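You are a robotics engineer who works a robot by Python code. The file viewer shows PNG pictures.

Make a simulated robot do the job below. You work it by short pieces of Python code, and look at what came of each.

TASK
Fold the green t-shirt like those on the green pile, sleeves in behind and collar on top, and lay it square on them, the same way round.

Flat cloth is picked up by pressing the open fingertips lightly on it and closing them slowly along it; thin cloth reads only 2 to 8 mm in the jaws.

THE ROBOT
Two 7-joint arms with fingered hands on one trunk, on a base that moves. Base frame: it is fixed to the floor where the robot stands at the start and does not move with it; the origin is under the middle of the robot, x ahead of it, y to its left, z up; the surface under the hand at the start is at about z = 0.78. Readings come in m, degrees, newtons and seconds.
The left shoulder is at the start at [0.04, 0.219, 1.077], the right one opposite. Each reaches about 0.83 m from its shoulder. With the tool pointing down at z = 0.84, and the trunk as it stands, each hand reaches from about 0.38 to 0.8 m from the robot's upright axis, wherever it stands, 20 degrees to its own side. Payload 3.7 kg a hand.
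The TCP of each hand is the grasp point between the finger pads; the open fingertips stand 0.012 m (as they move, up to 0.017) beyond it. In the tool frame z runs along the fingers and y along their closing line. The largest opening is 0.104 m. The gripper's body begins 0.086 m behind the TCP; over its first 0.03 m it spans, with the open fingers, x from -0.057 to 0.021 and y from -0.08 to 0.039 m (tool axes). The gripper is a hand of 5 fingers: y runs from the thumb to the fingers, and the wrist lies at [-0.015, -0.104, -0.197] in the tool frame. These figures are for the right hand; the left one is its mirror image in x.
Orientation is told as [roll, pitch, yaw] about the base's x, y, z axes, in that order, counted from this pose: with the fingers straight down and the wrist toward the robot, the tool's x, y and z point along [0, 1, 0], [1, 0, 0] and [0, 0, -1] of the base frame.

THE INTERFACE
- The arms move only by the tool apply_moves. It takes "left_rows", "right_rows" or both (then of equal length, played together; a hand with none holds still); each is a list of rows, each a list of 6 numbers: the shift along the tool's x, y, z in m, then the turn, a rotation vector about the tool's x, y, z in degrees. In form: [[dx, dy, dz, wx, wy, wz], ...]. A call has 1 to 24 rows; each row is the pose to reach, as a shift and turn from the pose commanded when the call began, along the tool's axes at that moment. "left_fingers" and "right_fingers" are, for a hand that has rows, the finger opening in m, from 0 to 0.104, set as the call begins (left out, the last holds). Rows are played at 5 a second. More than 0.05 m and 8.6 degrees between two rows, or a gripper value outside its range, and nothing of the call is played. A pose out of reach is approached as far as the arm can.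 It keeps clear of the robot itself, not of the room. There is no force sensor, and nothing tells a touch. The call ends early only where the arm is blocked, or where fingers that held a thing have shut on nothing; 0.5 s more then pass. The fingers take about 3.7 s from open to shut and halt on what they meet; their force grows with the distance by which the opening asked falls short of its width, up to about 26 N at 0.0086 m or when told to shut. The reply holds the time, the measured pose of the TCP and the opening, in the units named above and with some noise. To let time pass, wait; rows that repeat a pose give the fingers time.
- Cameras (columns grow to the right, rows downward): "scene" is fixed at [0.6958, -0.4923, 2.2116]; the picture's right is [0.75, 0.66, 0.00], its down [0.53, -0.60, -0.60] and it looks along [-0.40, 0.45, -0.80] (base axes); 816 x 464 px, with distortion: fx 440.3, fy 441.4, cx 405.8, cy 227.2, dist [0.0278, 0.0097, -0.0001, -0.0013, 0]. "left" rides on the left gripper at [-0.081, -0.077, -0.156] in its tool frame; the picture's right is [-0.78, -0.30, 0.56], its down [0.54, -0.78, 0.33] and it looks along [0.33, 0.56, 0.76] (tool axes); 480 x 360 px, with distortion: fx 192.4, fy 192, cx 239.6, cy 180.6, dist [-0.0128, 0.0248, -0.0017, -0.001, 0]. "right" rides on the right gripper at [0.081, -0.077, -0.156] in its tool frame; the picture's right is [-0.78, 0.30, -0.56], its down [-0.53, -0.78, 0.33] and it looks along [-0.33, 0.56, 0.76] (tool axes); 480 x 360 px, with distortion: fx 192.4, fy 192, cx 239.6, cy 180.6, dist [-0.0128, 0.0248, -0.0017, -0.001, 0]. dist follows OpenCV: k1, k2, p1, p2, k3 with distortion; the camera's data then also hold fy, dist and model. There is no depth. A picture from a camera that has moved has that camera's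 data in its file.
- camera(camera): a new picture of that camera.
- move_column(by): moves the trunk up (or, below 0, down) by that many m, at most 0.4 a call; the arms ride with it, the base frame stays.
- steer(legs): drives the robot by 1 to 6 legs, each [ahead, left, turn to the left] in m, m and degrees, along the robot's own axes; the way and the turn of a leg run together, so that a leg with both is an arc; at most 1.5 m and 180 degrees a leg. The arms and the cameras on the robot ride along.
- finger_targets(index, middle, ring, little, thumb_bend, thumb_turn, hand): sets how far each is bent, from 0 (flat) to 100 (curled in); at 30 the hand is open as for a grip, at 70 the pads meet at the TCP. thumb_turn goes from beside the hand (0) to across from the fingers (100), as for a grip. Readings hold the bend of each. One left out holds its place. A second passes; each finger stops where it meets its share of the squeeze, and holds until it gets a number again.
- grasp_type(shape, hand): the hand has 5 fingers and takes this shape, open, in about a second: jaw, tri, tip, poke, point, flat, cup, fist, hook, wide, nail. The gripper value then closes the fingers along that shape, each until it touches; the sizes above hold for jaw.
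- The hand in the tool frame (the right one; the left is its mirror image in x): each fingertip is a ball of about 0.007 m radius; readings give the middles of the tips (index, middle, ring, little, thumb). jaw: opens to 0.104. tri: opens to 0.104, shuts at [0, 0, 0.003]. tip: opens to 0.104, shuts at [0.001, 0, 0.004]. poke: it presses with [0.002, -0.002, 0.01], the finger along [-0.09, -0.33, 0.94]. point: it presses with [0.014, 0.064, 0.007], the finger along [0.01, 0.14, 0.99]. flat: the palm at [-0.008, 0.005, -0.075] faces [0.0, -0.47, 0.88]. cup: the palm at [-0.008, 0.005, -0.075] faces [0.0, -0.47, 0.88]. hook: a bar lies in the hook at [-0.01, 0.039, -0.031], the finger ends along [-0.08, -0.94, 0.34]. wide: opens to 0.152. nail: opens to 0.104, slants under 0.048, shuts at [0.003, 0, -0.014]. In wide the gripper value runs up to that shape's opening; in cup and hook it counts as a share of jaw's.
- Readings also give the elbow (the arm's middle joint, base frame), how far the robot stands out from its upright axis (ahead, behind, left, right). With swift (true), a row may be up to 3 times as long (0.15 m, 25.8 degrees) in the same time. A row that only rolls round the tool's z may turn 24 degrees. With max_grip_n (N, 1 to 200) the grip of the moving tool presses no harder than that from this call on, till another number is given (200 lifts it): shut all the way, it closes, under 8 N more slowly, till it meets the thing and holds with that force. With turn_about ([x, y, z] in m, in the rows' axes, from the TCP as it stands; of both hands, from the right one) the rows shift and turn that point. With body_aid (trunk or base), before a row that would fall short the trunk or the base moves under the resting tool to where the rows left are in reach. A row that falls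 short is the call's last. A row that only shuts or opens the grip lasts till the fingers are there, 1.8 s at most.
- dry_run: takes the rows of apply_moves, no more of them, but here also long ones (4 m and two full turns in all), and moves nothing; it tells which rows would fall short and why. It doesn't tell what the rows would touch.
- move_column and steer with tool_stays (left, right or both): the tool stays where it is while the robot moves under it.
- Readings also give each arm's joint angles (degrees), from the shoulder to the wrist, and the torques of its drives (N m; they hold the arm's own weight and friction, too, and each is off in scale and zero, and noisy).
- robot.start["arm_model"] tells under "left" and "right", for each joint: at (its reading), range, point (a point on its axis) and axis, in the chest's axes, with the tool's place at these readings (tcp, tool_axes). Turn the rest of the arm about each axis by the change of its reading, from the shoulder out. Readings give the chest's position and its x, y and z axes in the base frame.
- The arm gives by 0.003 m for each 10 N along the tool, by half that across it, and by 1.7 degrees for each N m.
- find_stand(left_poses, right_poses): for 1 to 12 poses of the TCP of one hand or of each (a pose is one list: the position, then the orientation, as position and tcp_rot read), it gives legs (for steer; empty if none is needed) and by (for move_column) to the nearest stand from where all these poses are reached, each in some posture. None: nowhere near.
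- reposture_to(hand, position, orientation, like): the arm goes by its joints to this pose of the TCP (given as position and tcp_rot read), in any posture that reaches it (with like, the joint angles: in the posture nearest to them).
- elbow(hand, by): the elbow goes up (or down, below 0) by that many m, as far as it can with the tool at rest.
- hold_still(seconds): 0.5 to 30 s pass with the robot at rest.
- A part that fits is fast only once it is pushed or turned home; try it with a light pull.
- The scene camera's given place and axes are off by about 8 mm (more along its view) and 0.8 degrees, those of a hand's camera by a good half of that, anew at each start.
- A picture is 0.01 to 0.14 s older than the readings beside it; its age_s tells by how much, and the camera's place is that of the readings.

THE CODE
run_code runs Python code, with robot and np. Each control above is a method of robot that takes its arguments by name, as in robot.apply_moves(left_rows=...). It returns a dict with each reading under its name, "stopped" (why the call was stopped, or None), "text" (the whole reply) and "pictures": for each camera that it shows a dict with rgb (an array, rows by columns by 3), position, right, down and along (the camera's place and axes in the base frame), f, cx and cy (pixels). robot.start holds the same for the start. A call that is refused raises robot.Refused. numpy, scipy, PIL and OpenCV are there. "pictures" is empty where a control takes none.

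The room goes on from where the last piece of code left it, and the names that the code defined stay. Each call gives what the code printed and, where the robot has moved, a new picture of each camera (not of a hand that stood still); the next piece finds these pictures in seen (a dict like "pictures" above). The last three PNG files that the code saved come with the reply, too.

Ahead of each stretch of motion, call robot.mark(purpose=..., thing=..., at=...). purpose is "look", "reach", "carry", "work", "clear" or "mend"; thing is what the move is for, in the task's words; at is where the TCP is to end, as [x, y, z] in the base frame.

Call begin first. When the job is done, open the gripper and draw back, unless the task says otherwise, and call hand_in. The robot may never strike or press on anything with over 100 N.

Request:
begin()

```text
The code runs in /workdir/runs/start0.
t: 0.0
left_position: [0.5536, 0.1705, 1.0875]
left_tcp_rot: [-0.1, 0.3, 0.6]
left_gripper_width: 0.1036
left_shape: jaw
left_bend: [30.0, 30.0, 30.0, 30.0, 30.0, 97.0]
left_fingertips: [[-0.0055, 0.0579, 0.0031], [0.0109, 0.0589, 0.0046], [0.028, 0.0599, -0.0001], [0.0428, 0.0566, -0.0188], [-0.0001, -0.0597, 0.0022]]
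left_joint angles: [102.0, 36.2, -67.3, 90.0, 69.9, -97.2, 49.1]
left_joint torques: [14.45, -1.46, 4.71, 0.24, -0.48, 0.68, -0.04]
left_elbow: [0.299, 0.392, 1.1399]
right_position: [0.4383, -0.2245, 1.0048]
right_tcp_rot: [0.4, 0.0, 0.4]
right_gripper_width: 0.1037
right_shape: jaw
right_bend: [30.0, 30.0, 30.0, 30.0, 30.0, 97.0]
right_fingertips: [[0.0068, 0.0582, 0.003], [-0.011, 0.0586, 0.0046], [-0.0275, 0.0582, -0.0003], [-0.043, 0.0569, -0.0191], [-0.0002, -0.0584, 0.0016]]
right_joint angles: [88.1, 59.1, -60.0, 124.8, -107.9, 96.4, -120.6]
right_joint torques: [10.63, 1.09, 5.82, -0.61, -0.55, -0.17, -0.14]
right_elbow: [0.2179, -0.482, 1.0808]
trunk travel left (down, up): [-0.314, 0.158]
robot x, y, heading: [0.0023, -0.0016, 0.2]
stands out: [0.63, 0.39, 0.47, 0.56]
chest position: [0.0019, -0.0005, 1.076]
chest axes: [[1.0, 0.0, -0.0018], [0.0, 1.0, 0.0005], [0.0018, -0.0005, 1.0]]
at 0 s; pictures: scene, right, left
```

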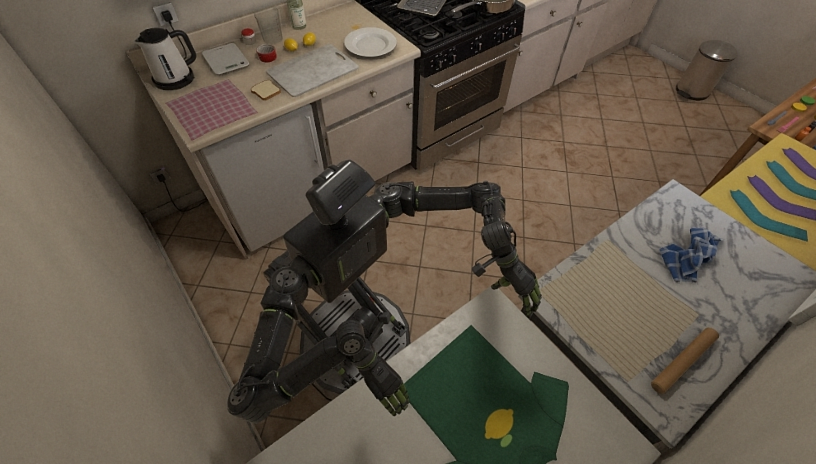

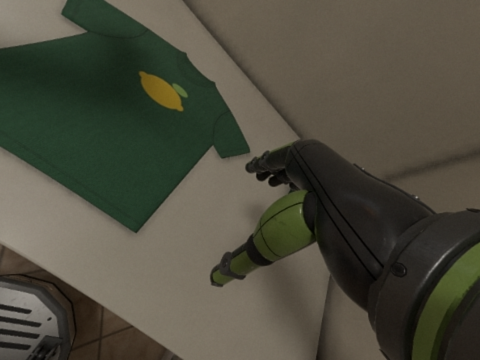

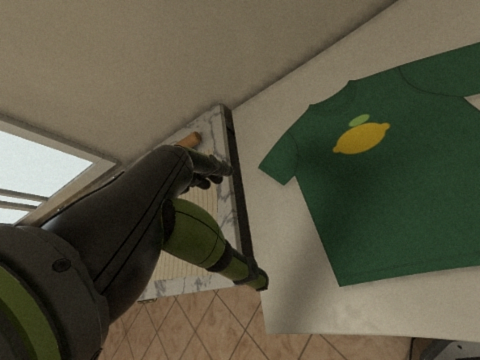

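```python
import cv2, json
from PIL import Image
print(robot.start.keys())
for k,v in robot.start['pictures'].items():
    print(k, {a:(b if a!='rgb' else b.shape) for a,b in v.items()})
    im=Image.fromarray(v['rgb'])
    im.resize((im.width*2,im.height*2),Image.LANCZOS).save(f'{k}0.png')
print(json.dumps(robot.start['arm_model'],default=str))
```

```text
dict_keys(['stopped', 'text', 't', 'left_position', 'left_tcp_rot', 'left_gripper_width', 'left_shape', 'left_bend', 'left_fingertips', 'left_joint angles', 'left_joint torques', 'left_elbow', 'right_position', 'right_tcp_rot', 'right_gripper_width', 'right_shape', 'right_bend', 'right_fingertips', 'right_joint angles', 'right_joint torques', 'right_elbow', 'trunk travel left (down, up)', 'robot x, y, heading', 'stands out', 'chest position', 'chest axes', 'pictures', 'arm_model'])
scene {'position': array([ 0.6958, -0.4923,  2.2116]), 'right': array([0.7475, 0.6643, 0.    ]), 'down': array([ 0.5317, -0.5983, -0.5994]), 'along': array([-0.3982,  0.448 , -0.8004]), 'f': 440.3, 'cx': 405.8, 'cy': 227.2, 'fy': 441.4, 'dist': array([ 0.0278,  0.0097, -0.0001, -0.0013,  0.    ]), 'model': 'radial', 'age_s': 0.124, 'rgb': (464, 816, 3)}
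right {'position': array([ 0.3605, -0.1445,  1.1611]), 'right': array([ 0.3015, -0.7772,  0.5523]), 'down': array([-0.7732, -0.5382, -0.3353]), 'along': array([ 0.5578, -0.326 , -0.7632]), 'f': 192.4, 'cx': 239.6, 'cy': 180.6, 'fy': 192.0, 'dist': array([-0.0128,  0.0248, -0.0017, -0.001 ,  0.    ]), 'model': 'radial', 'age_s': 0.023, 'rgb': (360, 480, 3)}
left {'position': array([0.4778, 0.0894, 1.2432]), 'right': array([-0.291 , -0.781 , -0.5525]), 'down': array([-0.7839,  0.5257, -0.3303]), 'along': array([ 0.5485,  0.3371, -0.7653]), 'f': 192.4, 'cx': 239.6, 'cy': 180.6, 'fy': 192.0, 'dist': array([-0.0128,  0.0248, -0.0017, -0.001 ,  0.    ]), 'model': 'radial', 'age_s': 0.047, 'rgb': (360, 480, 3)}
{"left": {"at": [101.97, 36.19, -67.26, 90.02, 69.88, -97.19, 49.11], "range": [[-66.0, 170.0], [-23.0, 147.0], [-147.0, 147.0], [2.0, 144.0], [-164.0, 164.0], [-115.0, 115.0], [-172.0, 172.0]], "point": [[0.038, 0.1511, 0.0006], [0.038, 0.2196, 0.0006], [0.1131, 0.2758, 0.0166], [0.2974, 0.3921, 0.0639], [0.3555, 0.3341, 0.1134], [0.4453, 0.186, 0.2114], [0.4783, 0.1862, 0.1674]], "axis": [[0.0, -1.0, 0.0005], [-0.2092, 0.0004, 0.9779], [-0.7892, -0.5906, -0.1686], [0.4162, -0.3124, -0.8539], [-0.4513, 0.7443, -0.4923], [-0.5981, -0.6617, -0.4522], [-0.6006, -0.0035, 0.7996]], "slides": [false, false, false, false, false, false, false], "tcp": [0.5496, 0.1714, 0.014], "tool_axes": [[-0.0097, 0.9999, -0.0028], [1.0, 0.0097, -0.0015], [-0.0015, -0.0029, -1.0]]}, "right": {"at": [88.13, 59.11, -59.98, 124.83, -107.91, 96.45, -120.56], "range": [[-66.0, 170.0], [-23.0, 147.0], [-147.0, 147.0], [2.0, 144.0], [-164.0, 164.0], [-115.0, 115.0], [-172.0, 172.0]], "point": [[0.038, -0.1501, 0.0007], [0.038, -0.2187, 0.0008], [0.0869, -0.3003, -0.0007], [0.216, -0.482, 0.0054], [0.2639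, -0.4108, 0.0481], [0.3294, -0.2406, 0.1278], [0.3627, -0.2401, 0.084]], "axis": [[0.0, -1.0, 0.0005], [-0.0308, -0.0004, -0.9995], [0.5132, -0.8581, -0.0154], [-0.4025, -0.2565, 0.8788], [0.3292, 0.8552, 0.4003], [-0.689, 0.5075, -0.5174], [0.6046, 0.0088, -0.7965]], "slides": [false, false, false, false, false, false, false], "tcp": [0.4345, -0.2237, -0.069], "tool_axes": [[-0.0062, 1.0, 0.0063], [1.0, 0.0062, 0.0035], [0.0035, 0.0063, -1.0]]}}
at 0 s; pictures: scene0.png, right0.png, left0.png
```

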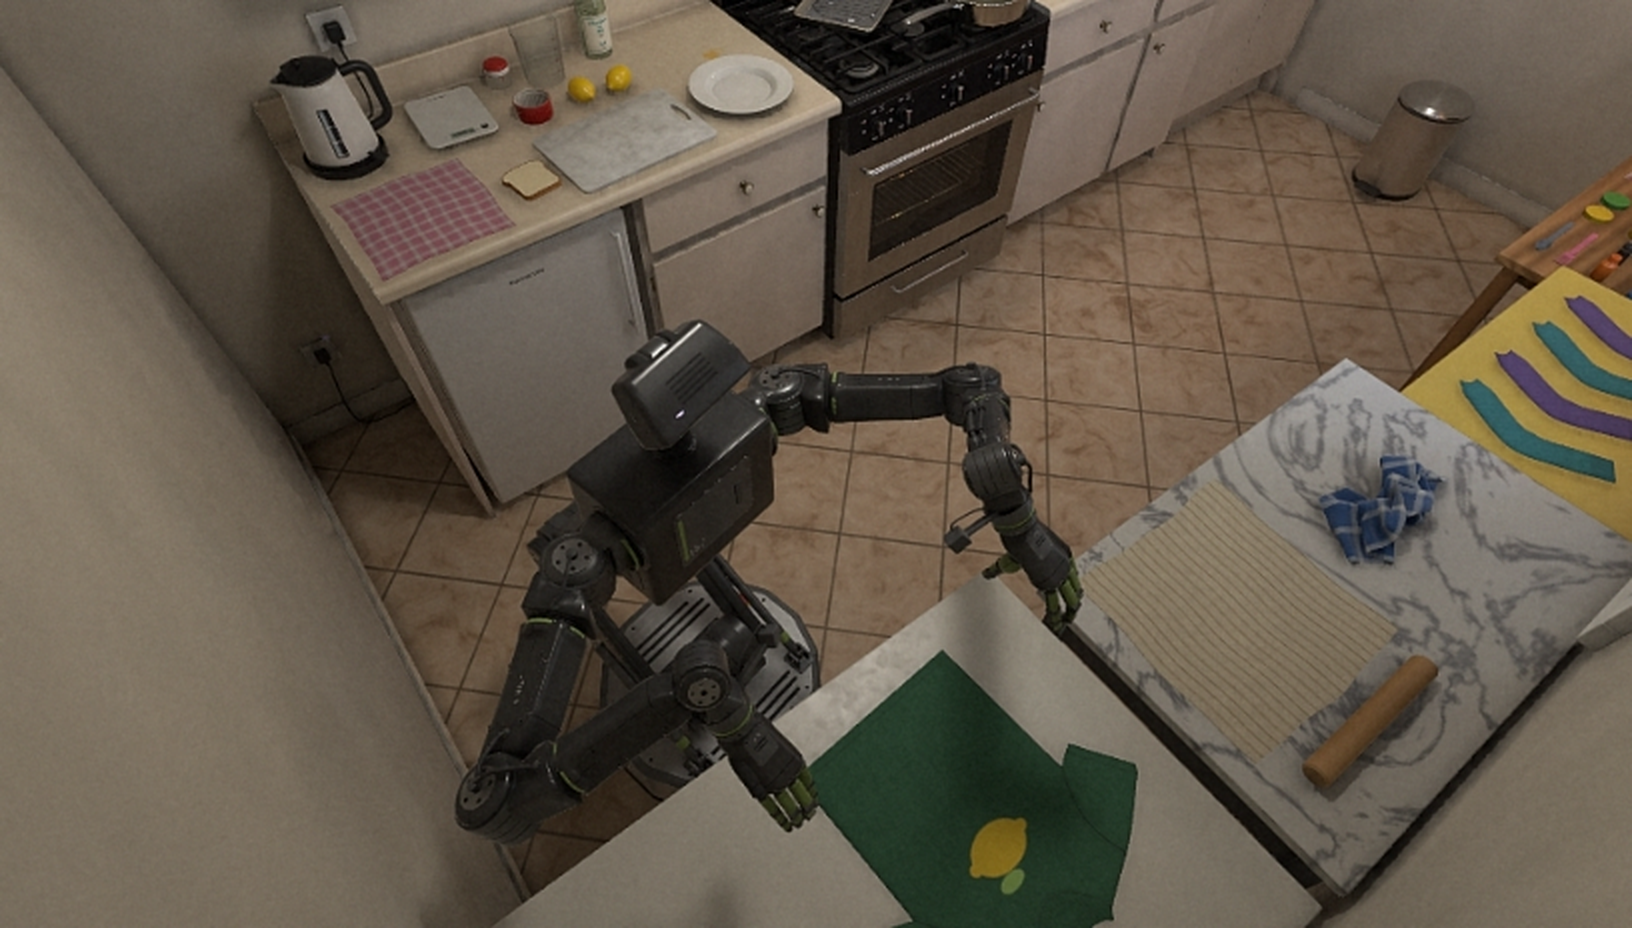

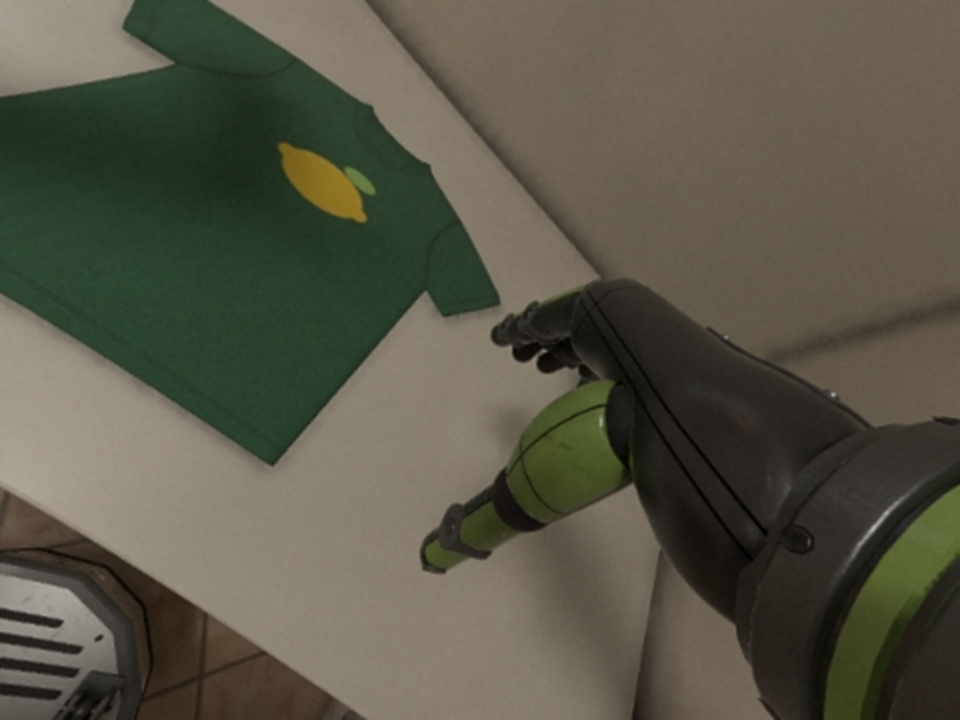

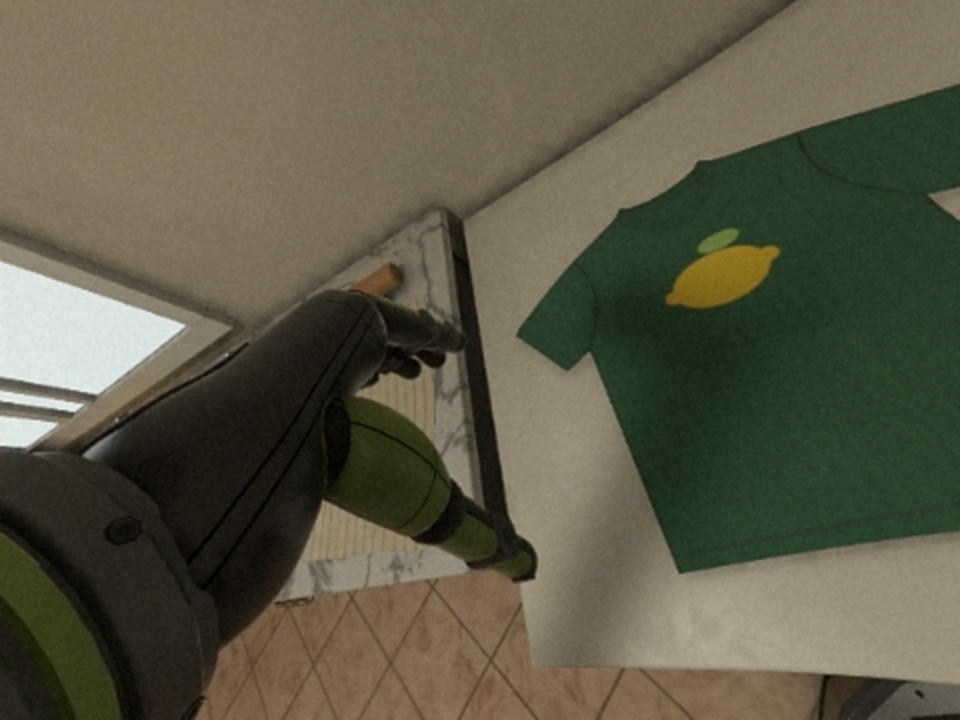

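```python
from scipy.spatial.transform import Rotation as Rot
def proj(cam,P):
    P=np.asarray(P,float); d=P-cam['position']
    x=d@cam['right']; y=d@cam['down']; z=d@cam['along']
    zz=np.where(z>1e-3,z,np.nan)
    x=x/zz;y=y/zz
    k1,k2,p1,p2,k3=cam['dist']; r2=x*x+y*y
    rad=1+k1*r2+k2*r2**2+k3*r2**3
    xd=x*rad+2*p1*x*y+p2*(r2+2*x*x); yd=y*rad+p1*(r2+2*y*y)+2*p2*x*y
    return np.stack([cam['f']*xd+cam['cx'],cam['fy']*yd+cam['cy']],-1)
def ray(cam,uv):
    K=np.array([[cam['f'],0,cam['cx']],[0,cam['fy'],cam['cy']],[0,0,1]])
    n=cv2.undistortPointsIter(np.array([[uv]],float),K,np.array(cam['dist']),None,None,(3,100,1e-10))[0,0]
    d=n[0]*cam['right']+n[1]*cam['down']+cam['along']
    return d/np.linalg.norm(d)
def hit(cam,uv,z=0.78):
    d=ray(cam,uv); t=(z-cam['position'][2])/d[2]; return cam['position']+t*d
def tri(obs):
    A=np.zeros((3,3));b=np.zeros(3)
    for cam,uv in obs:
        d=ray(cam,uv);M=np.eye(3)-np.outer(d,d);A+=M;b+=M@cam['position']
    P=np.linalg.solve(A,b)
    return P,[np.round(proj(c,P)-uv,1) for c,uv in obs]
def ortho(cam,z=0.78,xr=(0.2,1.1),yr=(-0.9,0.5),s=800,grid=True,gain=1.5,step=0.1):
    xs=xr[1]-np.arange(int((xr[1]-xr[0])*s))/s; ys=yr[1]-np.arange(int((yr[1]-yr[0])*s))/s
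    X,Y=np.meshgrid(xs,ys,indexing='ij')
    uv=np.nan_to_num(proj(cam,np.stack([X,Y,np.full_like(X,z)],-1)),nan=-10).clip(-1e4,1e4).astype(np.float32)
    im=cv2.remap(cam['rgb'],uv[...,0],uv[...,1],cv2.INTER_CUBIC)
    im=np.clip(im.astype(float)*gain,0,255).astype(np.uint8)
    if grid:
        ov=im.copy()
        for x in np.arange(np.ceil(xr[0]/step)*step,xr[1],step):
            r=int(round((xr[1]-x)*s)); cv2.line(ov,(0,r),(im.shape[1],r),(0,255,255),1); cv2.putText(im,f'{x:.2f}',(2,r-2),0,0.4,(255,255,0),1); cv2.putText(ov,f'{x:.2f}',(2,r-2),0,0.4,(255,255,0),1)
        for y in np.arange(np.ceil(yr[0]/step)*step,yr[1],step):
            c=int(round((yr[1]-y)*s)); cv2.line(ov,(c,0),(c,im.shape[0]),(0,255,255),1); cv2.putText(im,f'{y:.2f}',(c+2,12),0,0.4,(255,255,0),1); cv2.putText(ov,f'{y:.2f}',(c+2,12),0,0.4,(255,255,0),1)
        im=cv2.addWeighted(im,0.7,ov,0.3,0)
    return im
def save(n,im): Image.fromarray(im).save(n)
S0=robot.start['pictures']
for k in S0: save(f'o_{k}.png',ortho(S0[k]))
```

```text
at 0 s; pictures: o_scene.png, o_right.png, o_left.png
```

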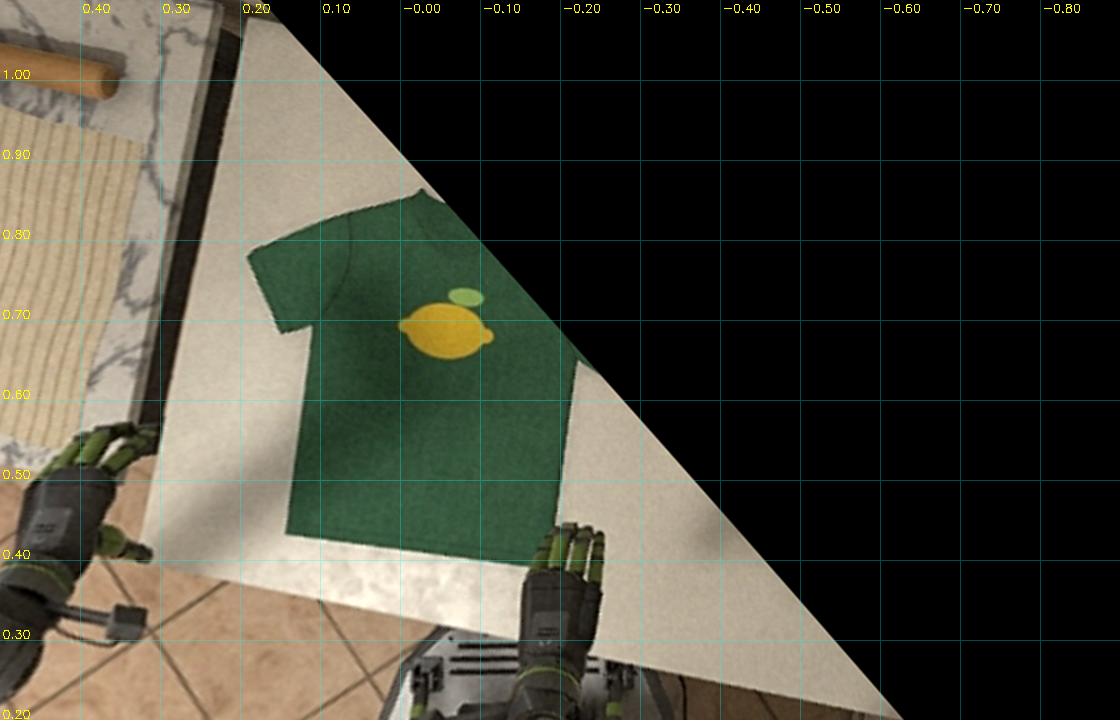

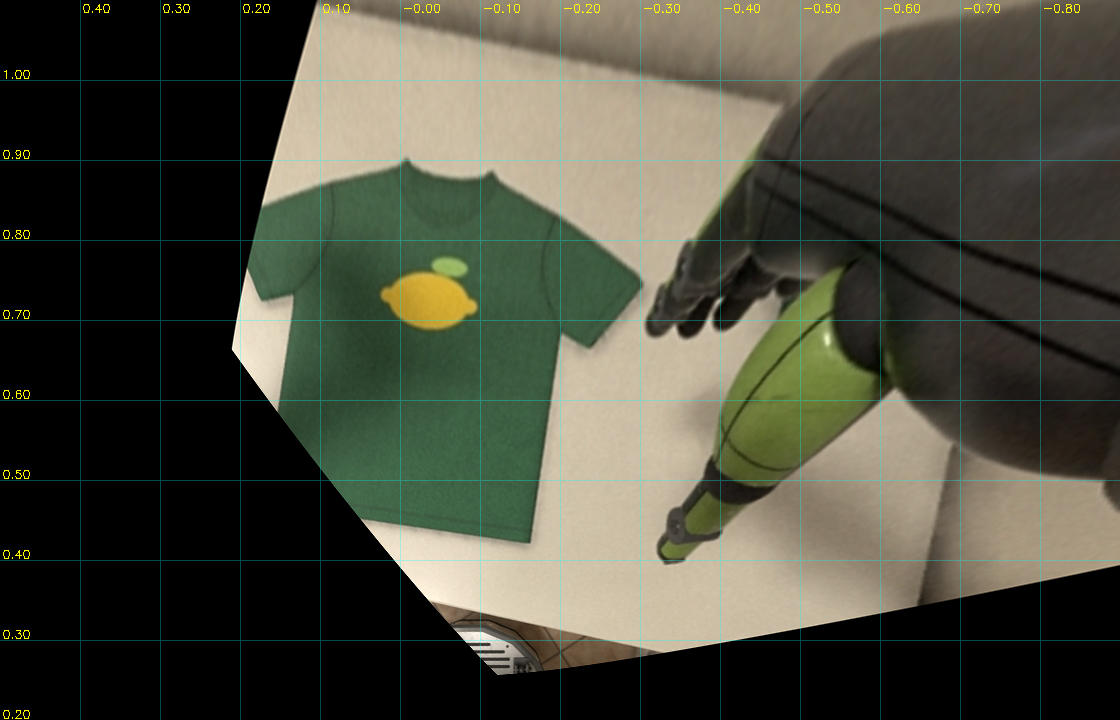

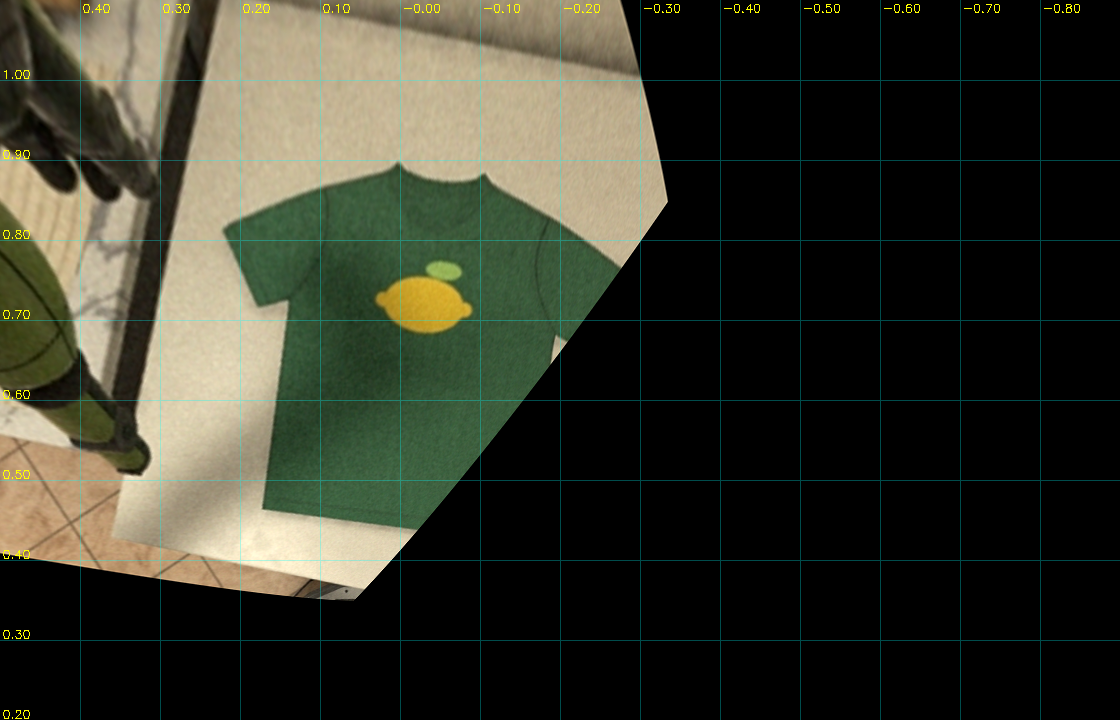

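```python
for uv in [(290,432),(400,640),(525,895)]:
    print('floor',hit(S0['scene'],(uv[0]/2,uv[1]/2),0.0).round(3))
for uv in [(660,552),(634,715),(370,2),(600,278),(2,490),(360,715)]:
    print('R',hit(S0['right'],(uv[0]/2-.25,uv[1]/2-.25),0.78).round(3))
R0=np.array([[0,1,0],[1,0,0],[0,0,-1]],float).T
def RR(rpy): return Rot.from_euler('xyz',rpy,degrees=True).as_matrix()@R0
def rpy_of(R): return Rot.from_matrix(R@R0.T).as_euler('xyz',degrees=True)
cmd={h:[np.array(robot.start[h+'_position'],float),RR(robot.start[h+'_tcp_rot'])] for h in('left','right')}
def rel(h,p,R):
    p0,Rc=cmd[h]
    return list(Rc.T@(np.asarray(p)-p0))+list(Rot.from_matrix(Rc.T@R).as_rotvec(degrees=True))
r=robot.dry_run(right_rows=[rel('right',[0.50,-0.30,1.08],RR([0,0,-35]))])
print(r['text']); print(r.keys())
im=Image.fromarray(S0['right']['rgb']).crop((240,130,330,220)).resize((900,900),Image.BICUBIC); save('c.png',np.clip(np.array(im)*2.5,0,255).astype(np.uint8))
```

```text
floor [-1.694 -0.282  0.   ]
floor [-0.818 -0.455  0.   ]
floor [-0.063 -0.615  0.   ]
R [ 0.539 -0.69   0.78 ]
R [ 0.347 -0.651  0.78 ]
R [1.104 0.099 0.78 ]
R [ 0.965 -0.478  0.78 ]
R [ 0.347 -0.038  0.78 ]
R [ 0.286 -0.322  0.78 ]
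every row is in reach
right fingertips at the last pose, as now bent (base frame): [[0.55, -0.328, 1.078], [0.541, -0.343, 1.077], [0.531, -0.356, 1.081], [0.521, -0.368, 1.1], [0.45, -0.266, 1.079]]
dict_keys(['stopped', 'text', 'every row is in reach', 'right fingertips at the last pose, as now bent (base frame)', 'pictures'])
at 0 s; pictures: scene, c.png
```

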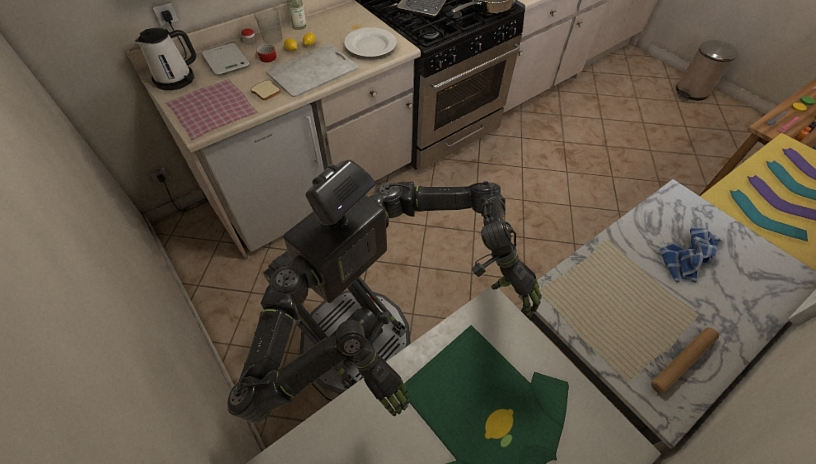

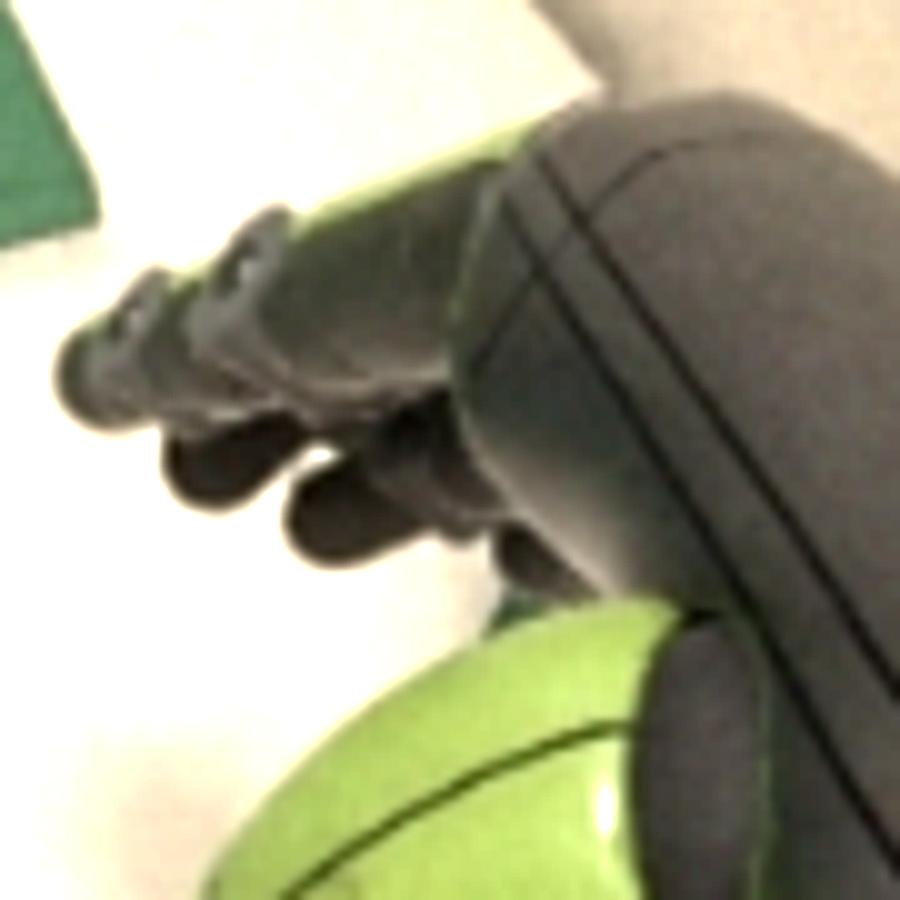

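```python
CAMT={}
for h in('left','right'):
    c=S0[h]; p,R=cmd[h]
    CAMT[h]=(R.T@(c['position']-p),R.T@c['right'],R.T@c['down'],R.T@c['along'])
def camat(h,p,R):
    c=dict(S0[h]); t=CAMT[h]
    c['position']=np.asarray(p)+R@t[0];c['right']=R@t[1];c['down']=R@t[2];c['along']=R@t[3]
    return c
pts=np.array([[0.71,-0.46,0.8],[0.67,-0.68,0.8],[0.93,-0.42,0.8],[0.89,-0.66,0.8],[0.75,-0.3,0.78]])
for p,e in [([0.55,-0.35,1.03],[0,0,-40]),([0.60,-0.40,1.03],[0,0,-45]),([0.58,-0.40,1.0],[0,0,-50]),([0.62,-0.45,0.98],[0,0,-40]),([0.56,-0.36,1.0],[0,0,-55])]:
    R=RR(e);c=camat('right',p,R)
    print(p,e,proj(c,pts).round(0).tolist(),'wrist',(p+R@np.array([-0.015,-0.104,-0.197])).round(3))
    print(robot.dry_run(right_rows=[rel('right',p,R)])['text'][:200])
```

```text
[0.55, -0.35, 1.03] [0, 0, -40] [[204.0, 161.0], [271.0, 171.0], [169.0, 81.0], [246.0, 108.0], [124.0, 148.0]] wrist [ 0.461 -0.295  1.227]
every row is in reach
right fingertips at the last pose, as now bent (base frame): [[0.597, -0.382, 1.028], [0.587, -0.396, 1.027], [0.576, -0.409, 1.031], [0.565, -0.419, 1.05], [0.504, -0.312, 1.029
[0.6, -0.4, 1.03] [0, 0, -45] [[184.0, 180.0], [260.0, 180.0], [138.0, 91.0], [229.0, 113.0], [88.0, 178.0]] wrist [ 0.516 -0.337  1.227]
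every row is in reach
right fingertips at the last pose, as now bent (base frame): [[0.644, -0.436, 1.028], [0.633, -0.449, 1.027], [0.621, -0.461, 1.031], [0.609, -0.47, 1.05], [0.557, -0.358, 1.029]
[0.58, -0.4, 1.0] [0, 0, -50] [[180.0, 165.0], [259.0, 162.0], [120.0, 70.0], [222.0, 93.0], [74.0, 167.0]] wrist [ 0.502 -0.33   1.197]
every row is in reach
right fingertips at the last pose, as now bent (base frame): [[0.621, -0.44, 0.998], [0.608, -0.452, 0.997], [0.595, -0.463, 1.001], [0.582, -0.471, 1.02], [0.541, -0.354, 0.999]
[0.62, -0.45, 0.98] [0, 0, -40] [[175.0, 186.0], [266.0, 192.0], [131.0, 80.0], [236.0, 114.0], [53.0, 175.0]] wrist [ 0.531 -0.395  1.177]
every row is in reach
right fingertips at the last pose, as now bent (base frame): [[0.667, -0.482, 0.978], [0.657, -0.496, 0.977], [0.646, -0.509, 0.981], [0.635, -0.519, 1.0], [0.573, -0.412, 0.979]
[0.56, -0.36, 1.0] [0, 0, -55] [[187.0, 151.0], [259.0, 145.0], [120.0, 61.0], [219.0, 80.0], [89.0, 157.0]] wrist [ 0.488 -0.283  1.197]
every row is in reach
right fingertips at the last pose, as now bent (base frame): [[0.597, -0.404, 0.998], [0.584, -0.414, 0.997], [0.57, -0.424, 1.001], [0.556, -0.431, 1.02], [0.525, -0.311, 0.999]
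at 0 s; pictures: scene
```

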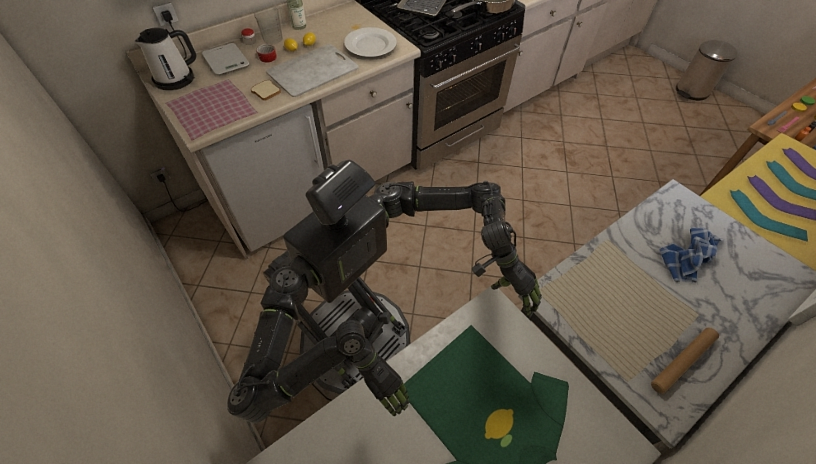

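```python
from scipy.spatial.transform import Slerp
LOG=[]
def brief(r):
    s=f"t={r.get('t')} stopped={r['stopped']}"
    for h in('left','right'):
        if h+'_position' in r:
            s+=f"\n {h}: p={r[h+'_position']} rot={r[h+'_tcp_rot']} w={r[h+'_gripper_width']} elbow={r.get(h+'_elbow')} q={r.get(h+'_joint angles')}"
    s+=f"\n base={r.get('robot x, y, heading')} chest={r.get('chest position')} out={r.get('stands out')}"
    print(s)
def interp(p0,Ra,p1,Rb,n,ease=True):
    sl=Slerp([0,1],Rot.from_matrix([Ra,Rb]))
    ts=np.arange(1,n+1)/n
    if ease: ts=0.5*ts+0.5*(0.5-0.5*np.cos(np.pi*ts))
    return [(np.asarray(p0)+(np.asarray(p1)-p0)*t,sl(t).as_matrix()) for t in np.clip(ts,0,1)]
def nrows(h,p,R,v=0.035,w=6.0):
    d=np.linalg.norm(np.asarray(p)-cmd[h][0]); a=np.degrees(Rot.from_matrix(cmd[h][1].T@R).magnitude())
    return max(1,int(np.ceil(max(d/v,a/w))))
def play(left=None,right=None,lf=None,rf=None,quiet=False,**kw):
    a=dict(kw)
    if left is not None: a['left_rows']=[rel('left',p,R) for p,R in left]
    if right is not None: a['right_rows']=[rel('right',p,R) for p,R in right]
    if lf is not None: a['left_fingers']=lf
    if rf is not None: a['right_fingers']=rf
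    r=robot.apply_moves(**a)
    for h,path in(('left',left),('right',right)):
        if path is not None:
            cmd[h]=[np.array(path[-1][0],float),np.array(path[-1][1])]
            e=np.array(r[h+'_position'])-cmd[h][0]
            if np.linalg.norm(e)>0.004: print('  !',h,'off by',e.round(4))
    LOG.append(r)
    if not quiet or r['stopped']: brief(r)
    return r
def go(left=None,right=None,n=None,v=0.035,w=6.0,**kw):
    T={}
    for h,t in(('left',left),('right',right)):
        if t is not None: T[h]=(np.array(t[0],float),RR(t[1]) if np.ndim(t[1])==1 else t[1])
    if n is None: n=max(nrows(h,*T[h],v,w) for h in T)
    P={h:interp(*cmd[h],*T[h],n) for h in T}
    return play(left=P.get('left'),right=P.get('right'),**kw)
robot.mark(purpose='look',thing='the green pile',at=[0.60,-0.42,0.99])
r=go(right=([0.60,-0.42,0.99],[0,0,-48]))
print(r['text'])
P1=r['pictures']
im=Image.fromarray(P1['right']['rgb']); save('r1.png',np.clip(np.array(im.resize((1440,1080),Image.LANCZOS))*1.5,0,255).astype(np.uint8))
save('o1.png',ortho(P1['right'],z=0.80,xr=(0.4,1.1),yr=(-0.9,-0.1),s=1200))
```

```text
t=2.3 stopped=None
 left: p=[0.5538, 0.1703, 1.0873] rot=[-0.1, 0.4, 0.6] w=0.1036 elbow=[0.299, 0.392, 1.1399] q=[102.0, 36.2, -67.2, 90.1, 69.9, -97.3, 49.2]
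 right: p=[0.6, -0.4205, 0.9892] rot=[-0.1, 0.0, -48.2] w=0.1037 elbow=[0.2599, -0.4478, 1.084] q=[90.0, 49.5, -67.9, 75.4, -131.5, 97.3, -116.1]
 base=[0.0023, -0.0016, 0.2] chest=[0.0027, -0.0007, 1.0758] out=[0.65, 0.39, 0.47, 0.52]
t: 2.3
left_position: [0.5538, 0.1703, 1.0873]
left_tcp_rot: [-0.1, 0.4, 0.6]
left_gripper_width: 0.1036
left_shape: jaw
left_bend: [30.0, 30.0, 30.0, 30.0, 30.0, 97.0]
left_fingertips: [[-0.0055, 0.0579, 0.0031], [0.0109, 0.0589, 0.0046], [0.028, 0.0599, -0.0001], [0.0428, 0.0566, -0.0188], [-0.0001, -0.0597, 0.0022]]
left_joint angles: [102.0, 36.2, -67.2, 90.1, 69.9, -97.3, 49.2]
left_joint torques: [14.43, -1.01, 4.84, 0.55, -0.45, 0.65, -0.02]
left_elbow: [0.299, 0.392, 1.1399]
right_position: [0.6, -0.4205, 0.9892]
right_tcp_rot: [-0.1, 0.0, -48.2]
right_gripper_width: 0.1037
right_shape: jaw
right_bend: [30.0, 30.0, 30.0, 30.0, 30.0, 97.0]
right_fingertips: [[0.0068, 0.0582, 0.003], [-0.011, 0.0586, 0.0046], [-0.0275, 0.0582, -0.0003], [-0.043, 0.0569, -0.0191], [-0.0002, -0.0584, 0.0016]]
right_joint angles: [90.0, 49.5, -67.9, 75.4, -131.5, 97.3, -116.1]
right_joint torques: [15.17, 1.61, 5.77, 1.86, -0.68, -0.2, -0.09]
right_elbow: [0.2599, -0.4478, 1.084]
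right joints allow a turn about the tool's z of: [60.0, -50.0]
trunk travel left (down, up): [-0.314, 0.158]
robot x, y, heading: [0.0023, -0.0016, 0.2]
stands out: [0.65, 0.39, 0.47, 0.52]
chest position: [0.0027, -0.0007, 1.0758]
chest axes: [[1.0, 0.0, -0.0026], [0.0, 1.0, 0.0007], [0.0026, -0.0007, 1.0]]
Traceback (most recent call last):
  File "code5", line 45, in <module>
    im=Image.fromarray(P1['right']['rgb']); save('r1.png',np.clip(np.array(im.resize((1440,1080),Image.LANCZOS))*1.5,0,255).astype(np.uint8))
                       ~~^^^^^^^^^
KeyError: 'right'
at 2 s; pictures: scene, right
```

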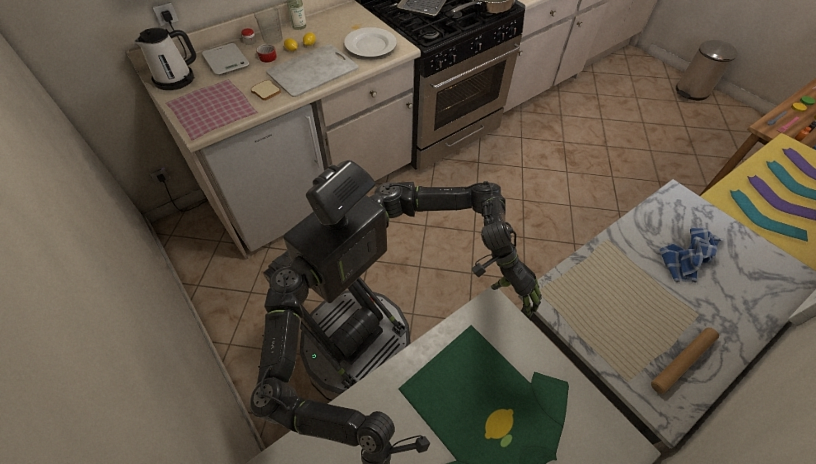

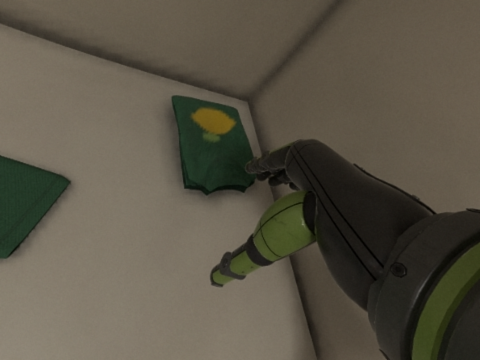

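```python
def shot(c,n=6):
    ps=[robot.camera(camera=c)['pictures'][c] for _ in range(n)]
    o=dict(ps[-1]); o['rgb']=np.mean([p['rgb'].astype(float) for p in ps],0).round().astype(np.uint8)
    for k in('position','right','down','along'): o[k]=np.mean([p[k] for p in ps],0)
    return o
def zoom(cam,box,s,gain=1.8,name='z.png'):
    im=Image.fromarray(cam['rgb']).crop(box); im=im.resize((im.width*s,im.height*s),Image.BICUBIC)
    save(name,np.clip(np.array(im)*float(gain),0,255).astype(np.uint8))
R1=shot('right',10); SC1=shot('scene'); L1=shot('left')
zoom(R1,(150,80,290,210),8,2.5,'z1.png')
save('o1.png',ortho(R1,z=0.80,xr=(0.5,1.05),yr=(-0.85,-0.2),s=1500,gain=2.2))
```

```text
at 2 s; pictures: z1.png, o1.png
```

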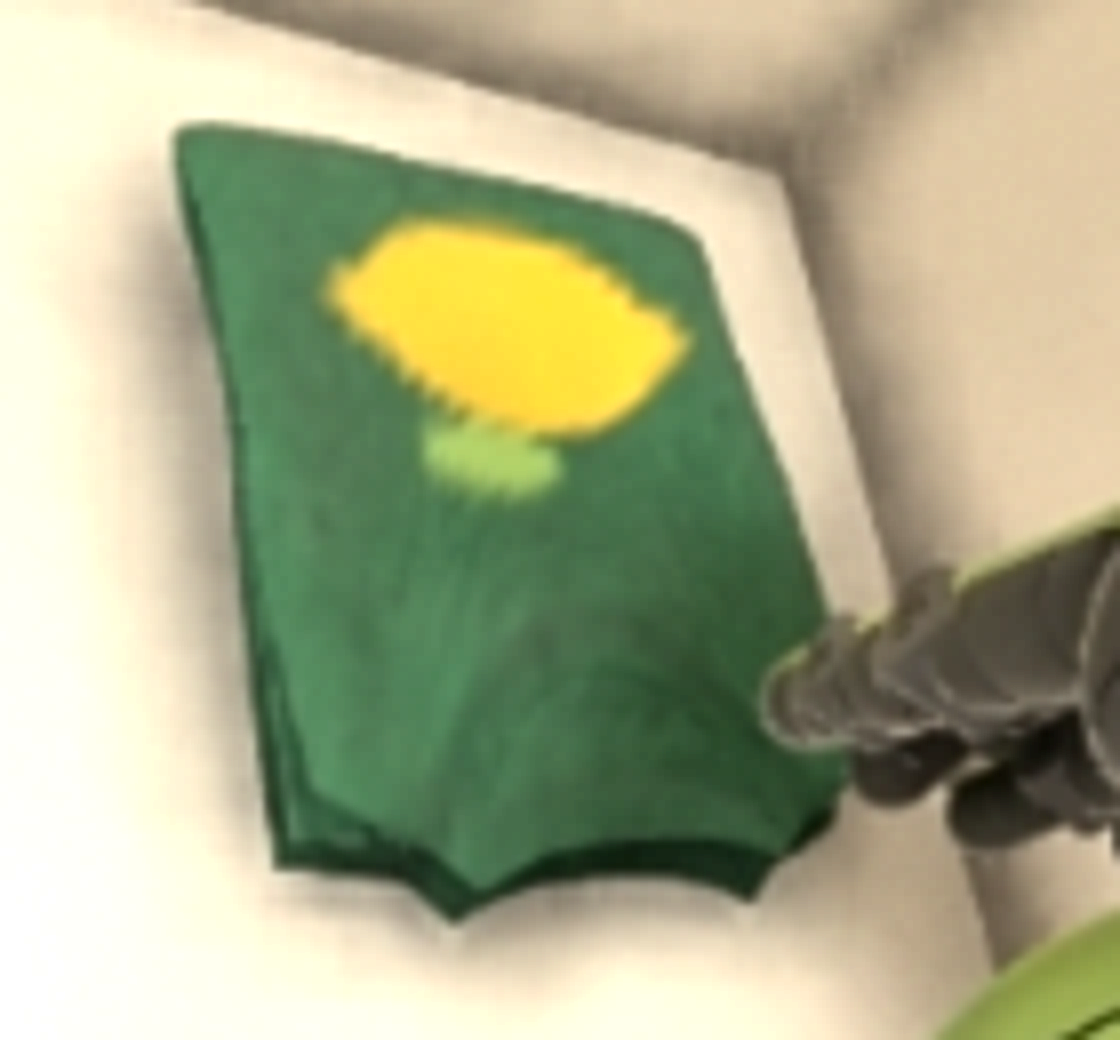

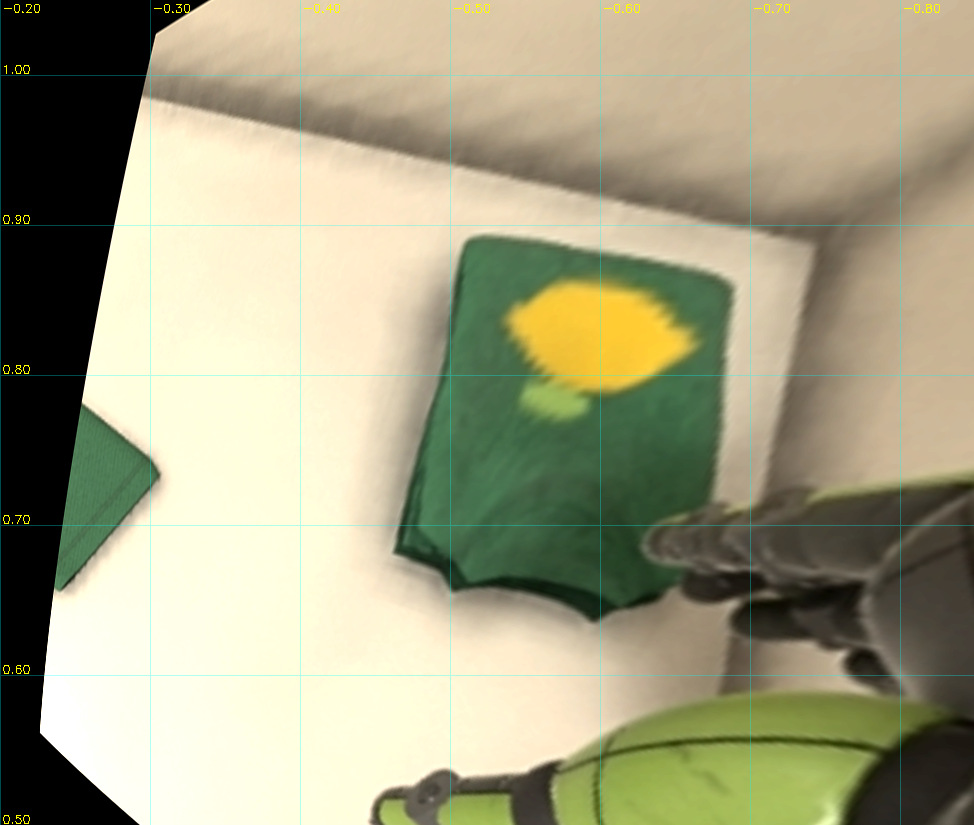

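```python
zoom(SC1,(230,200,470,440),5,2.2,'z1.png')
zoom(S0['right'],(0,220,240,360),5,2.2,'z2.png')
zoom(L1,(240,20,480,360),4,2.0,'z3.png')
```

```text
at 2 s; pictures: z1.png, z2.png, z3.png
```

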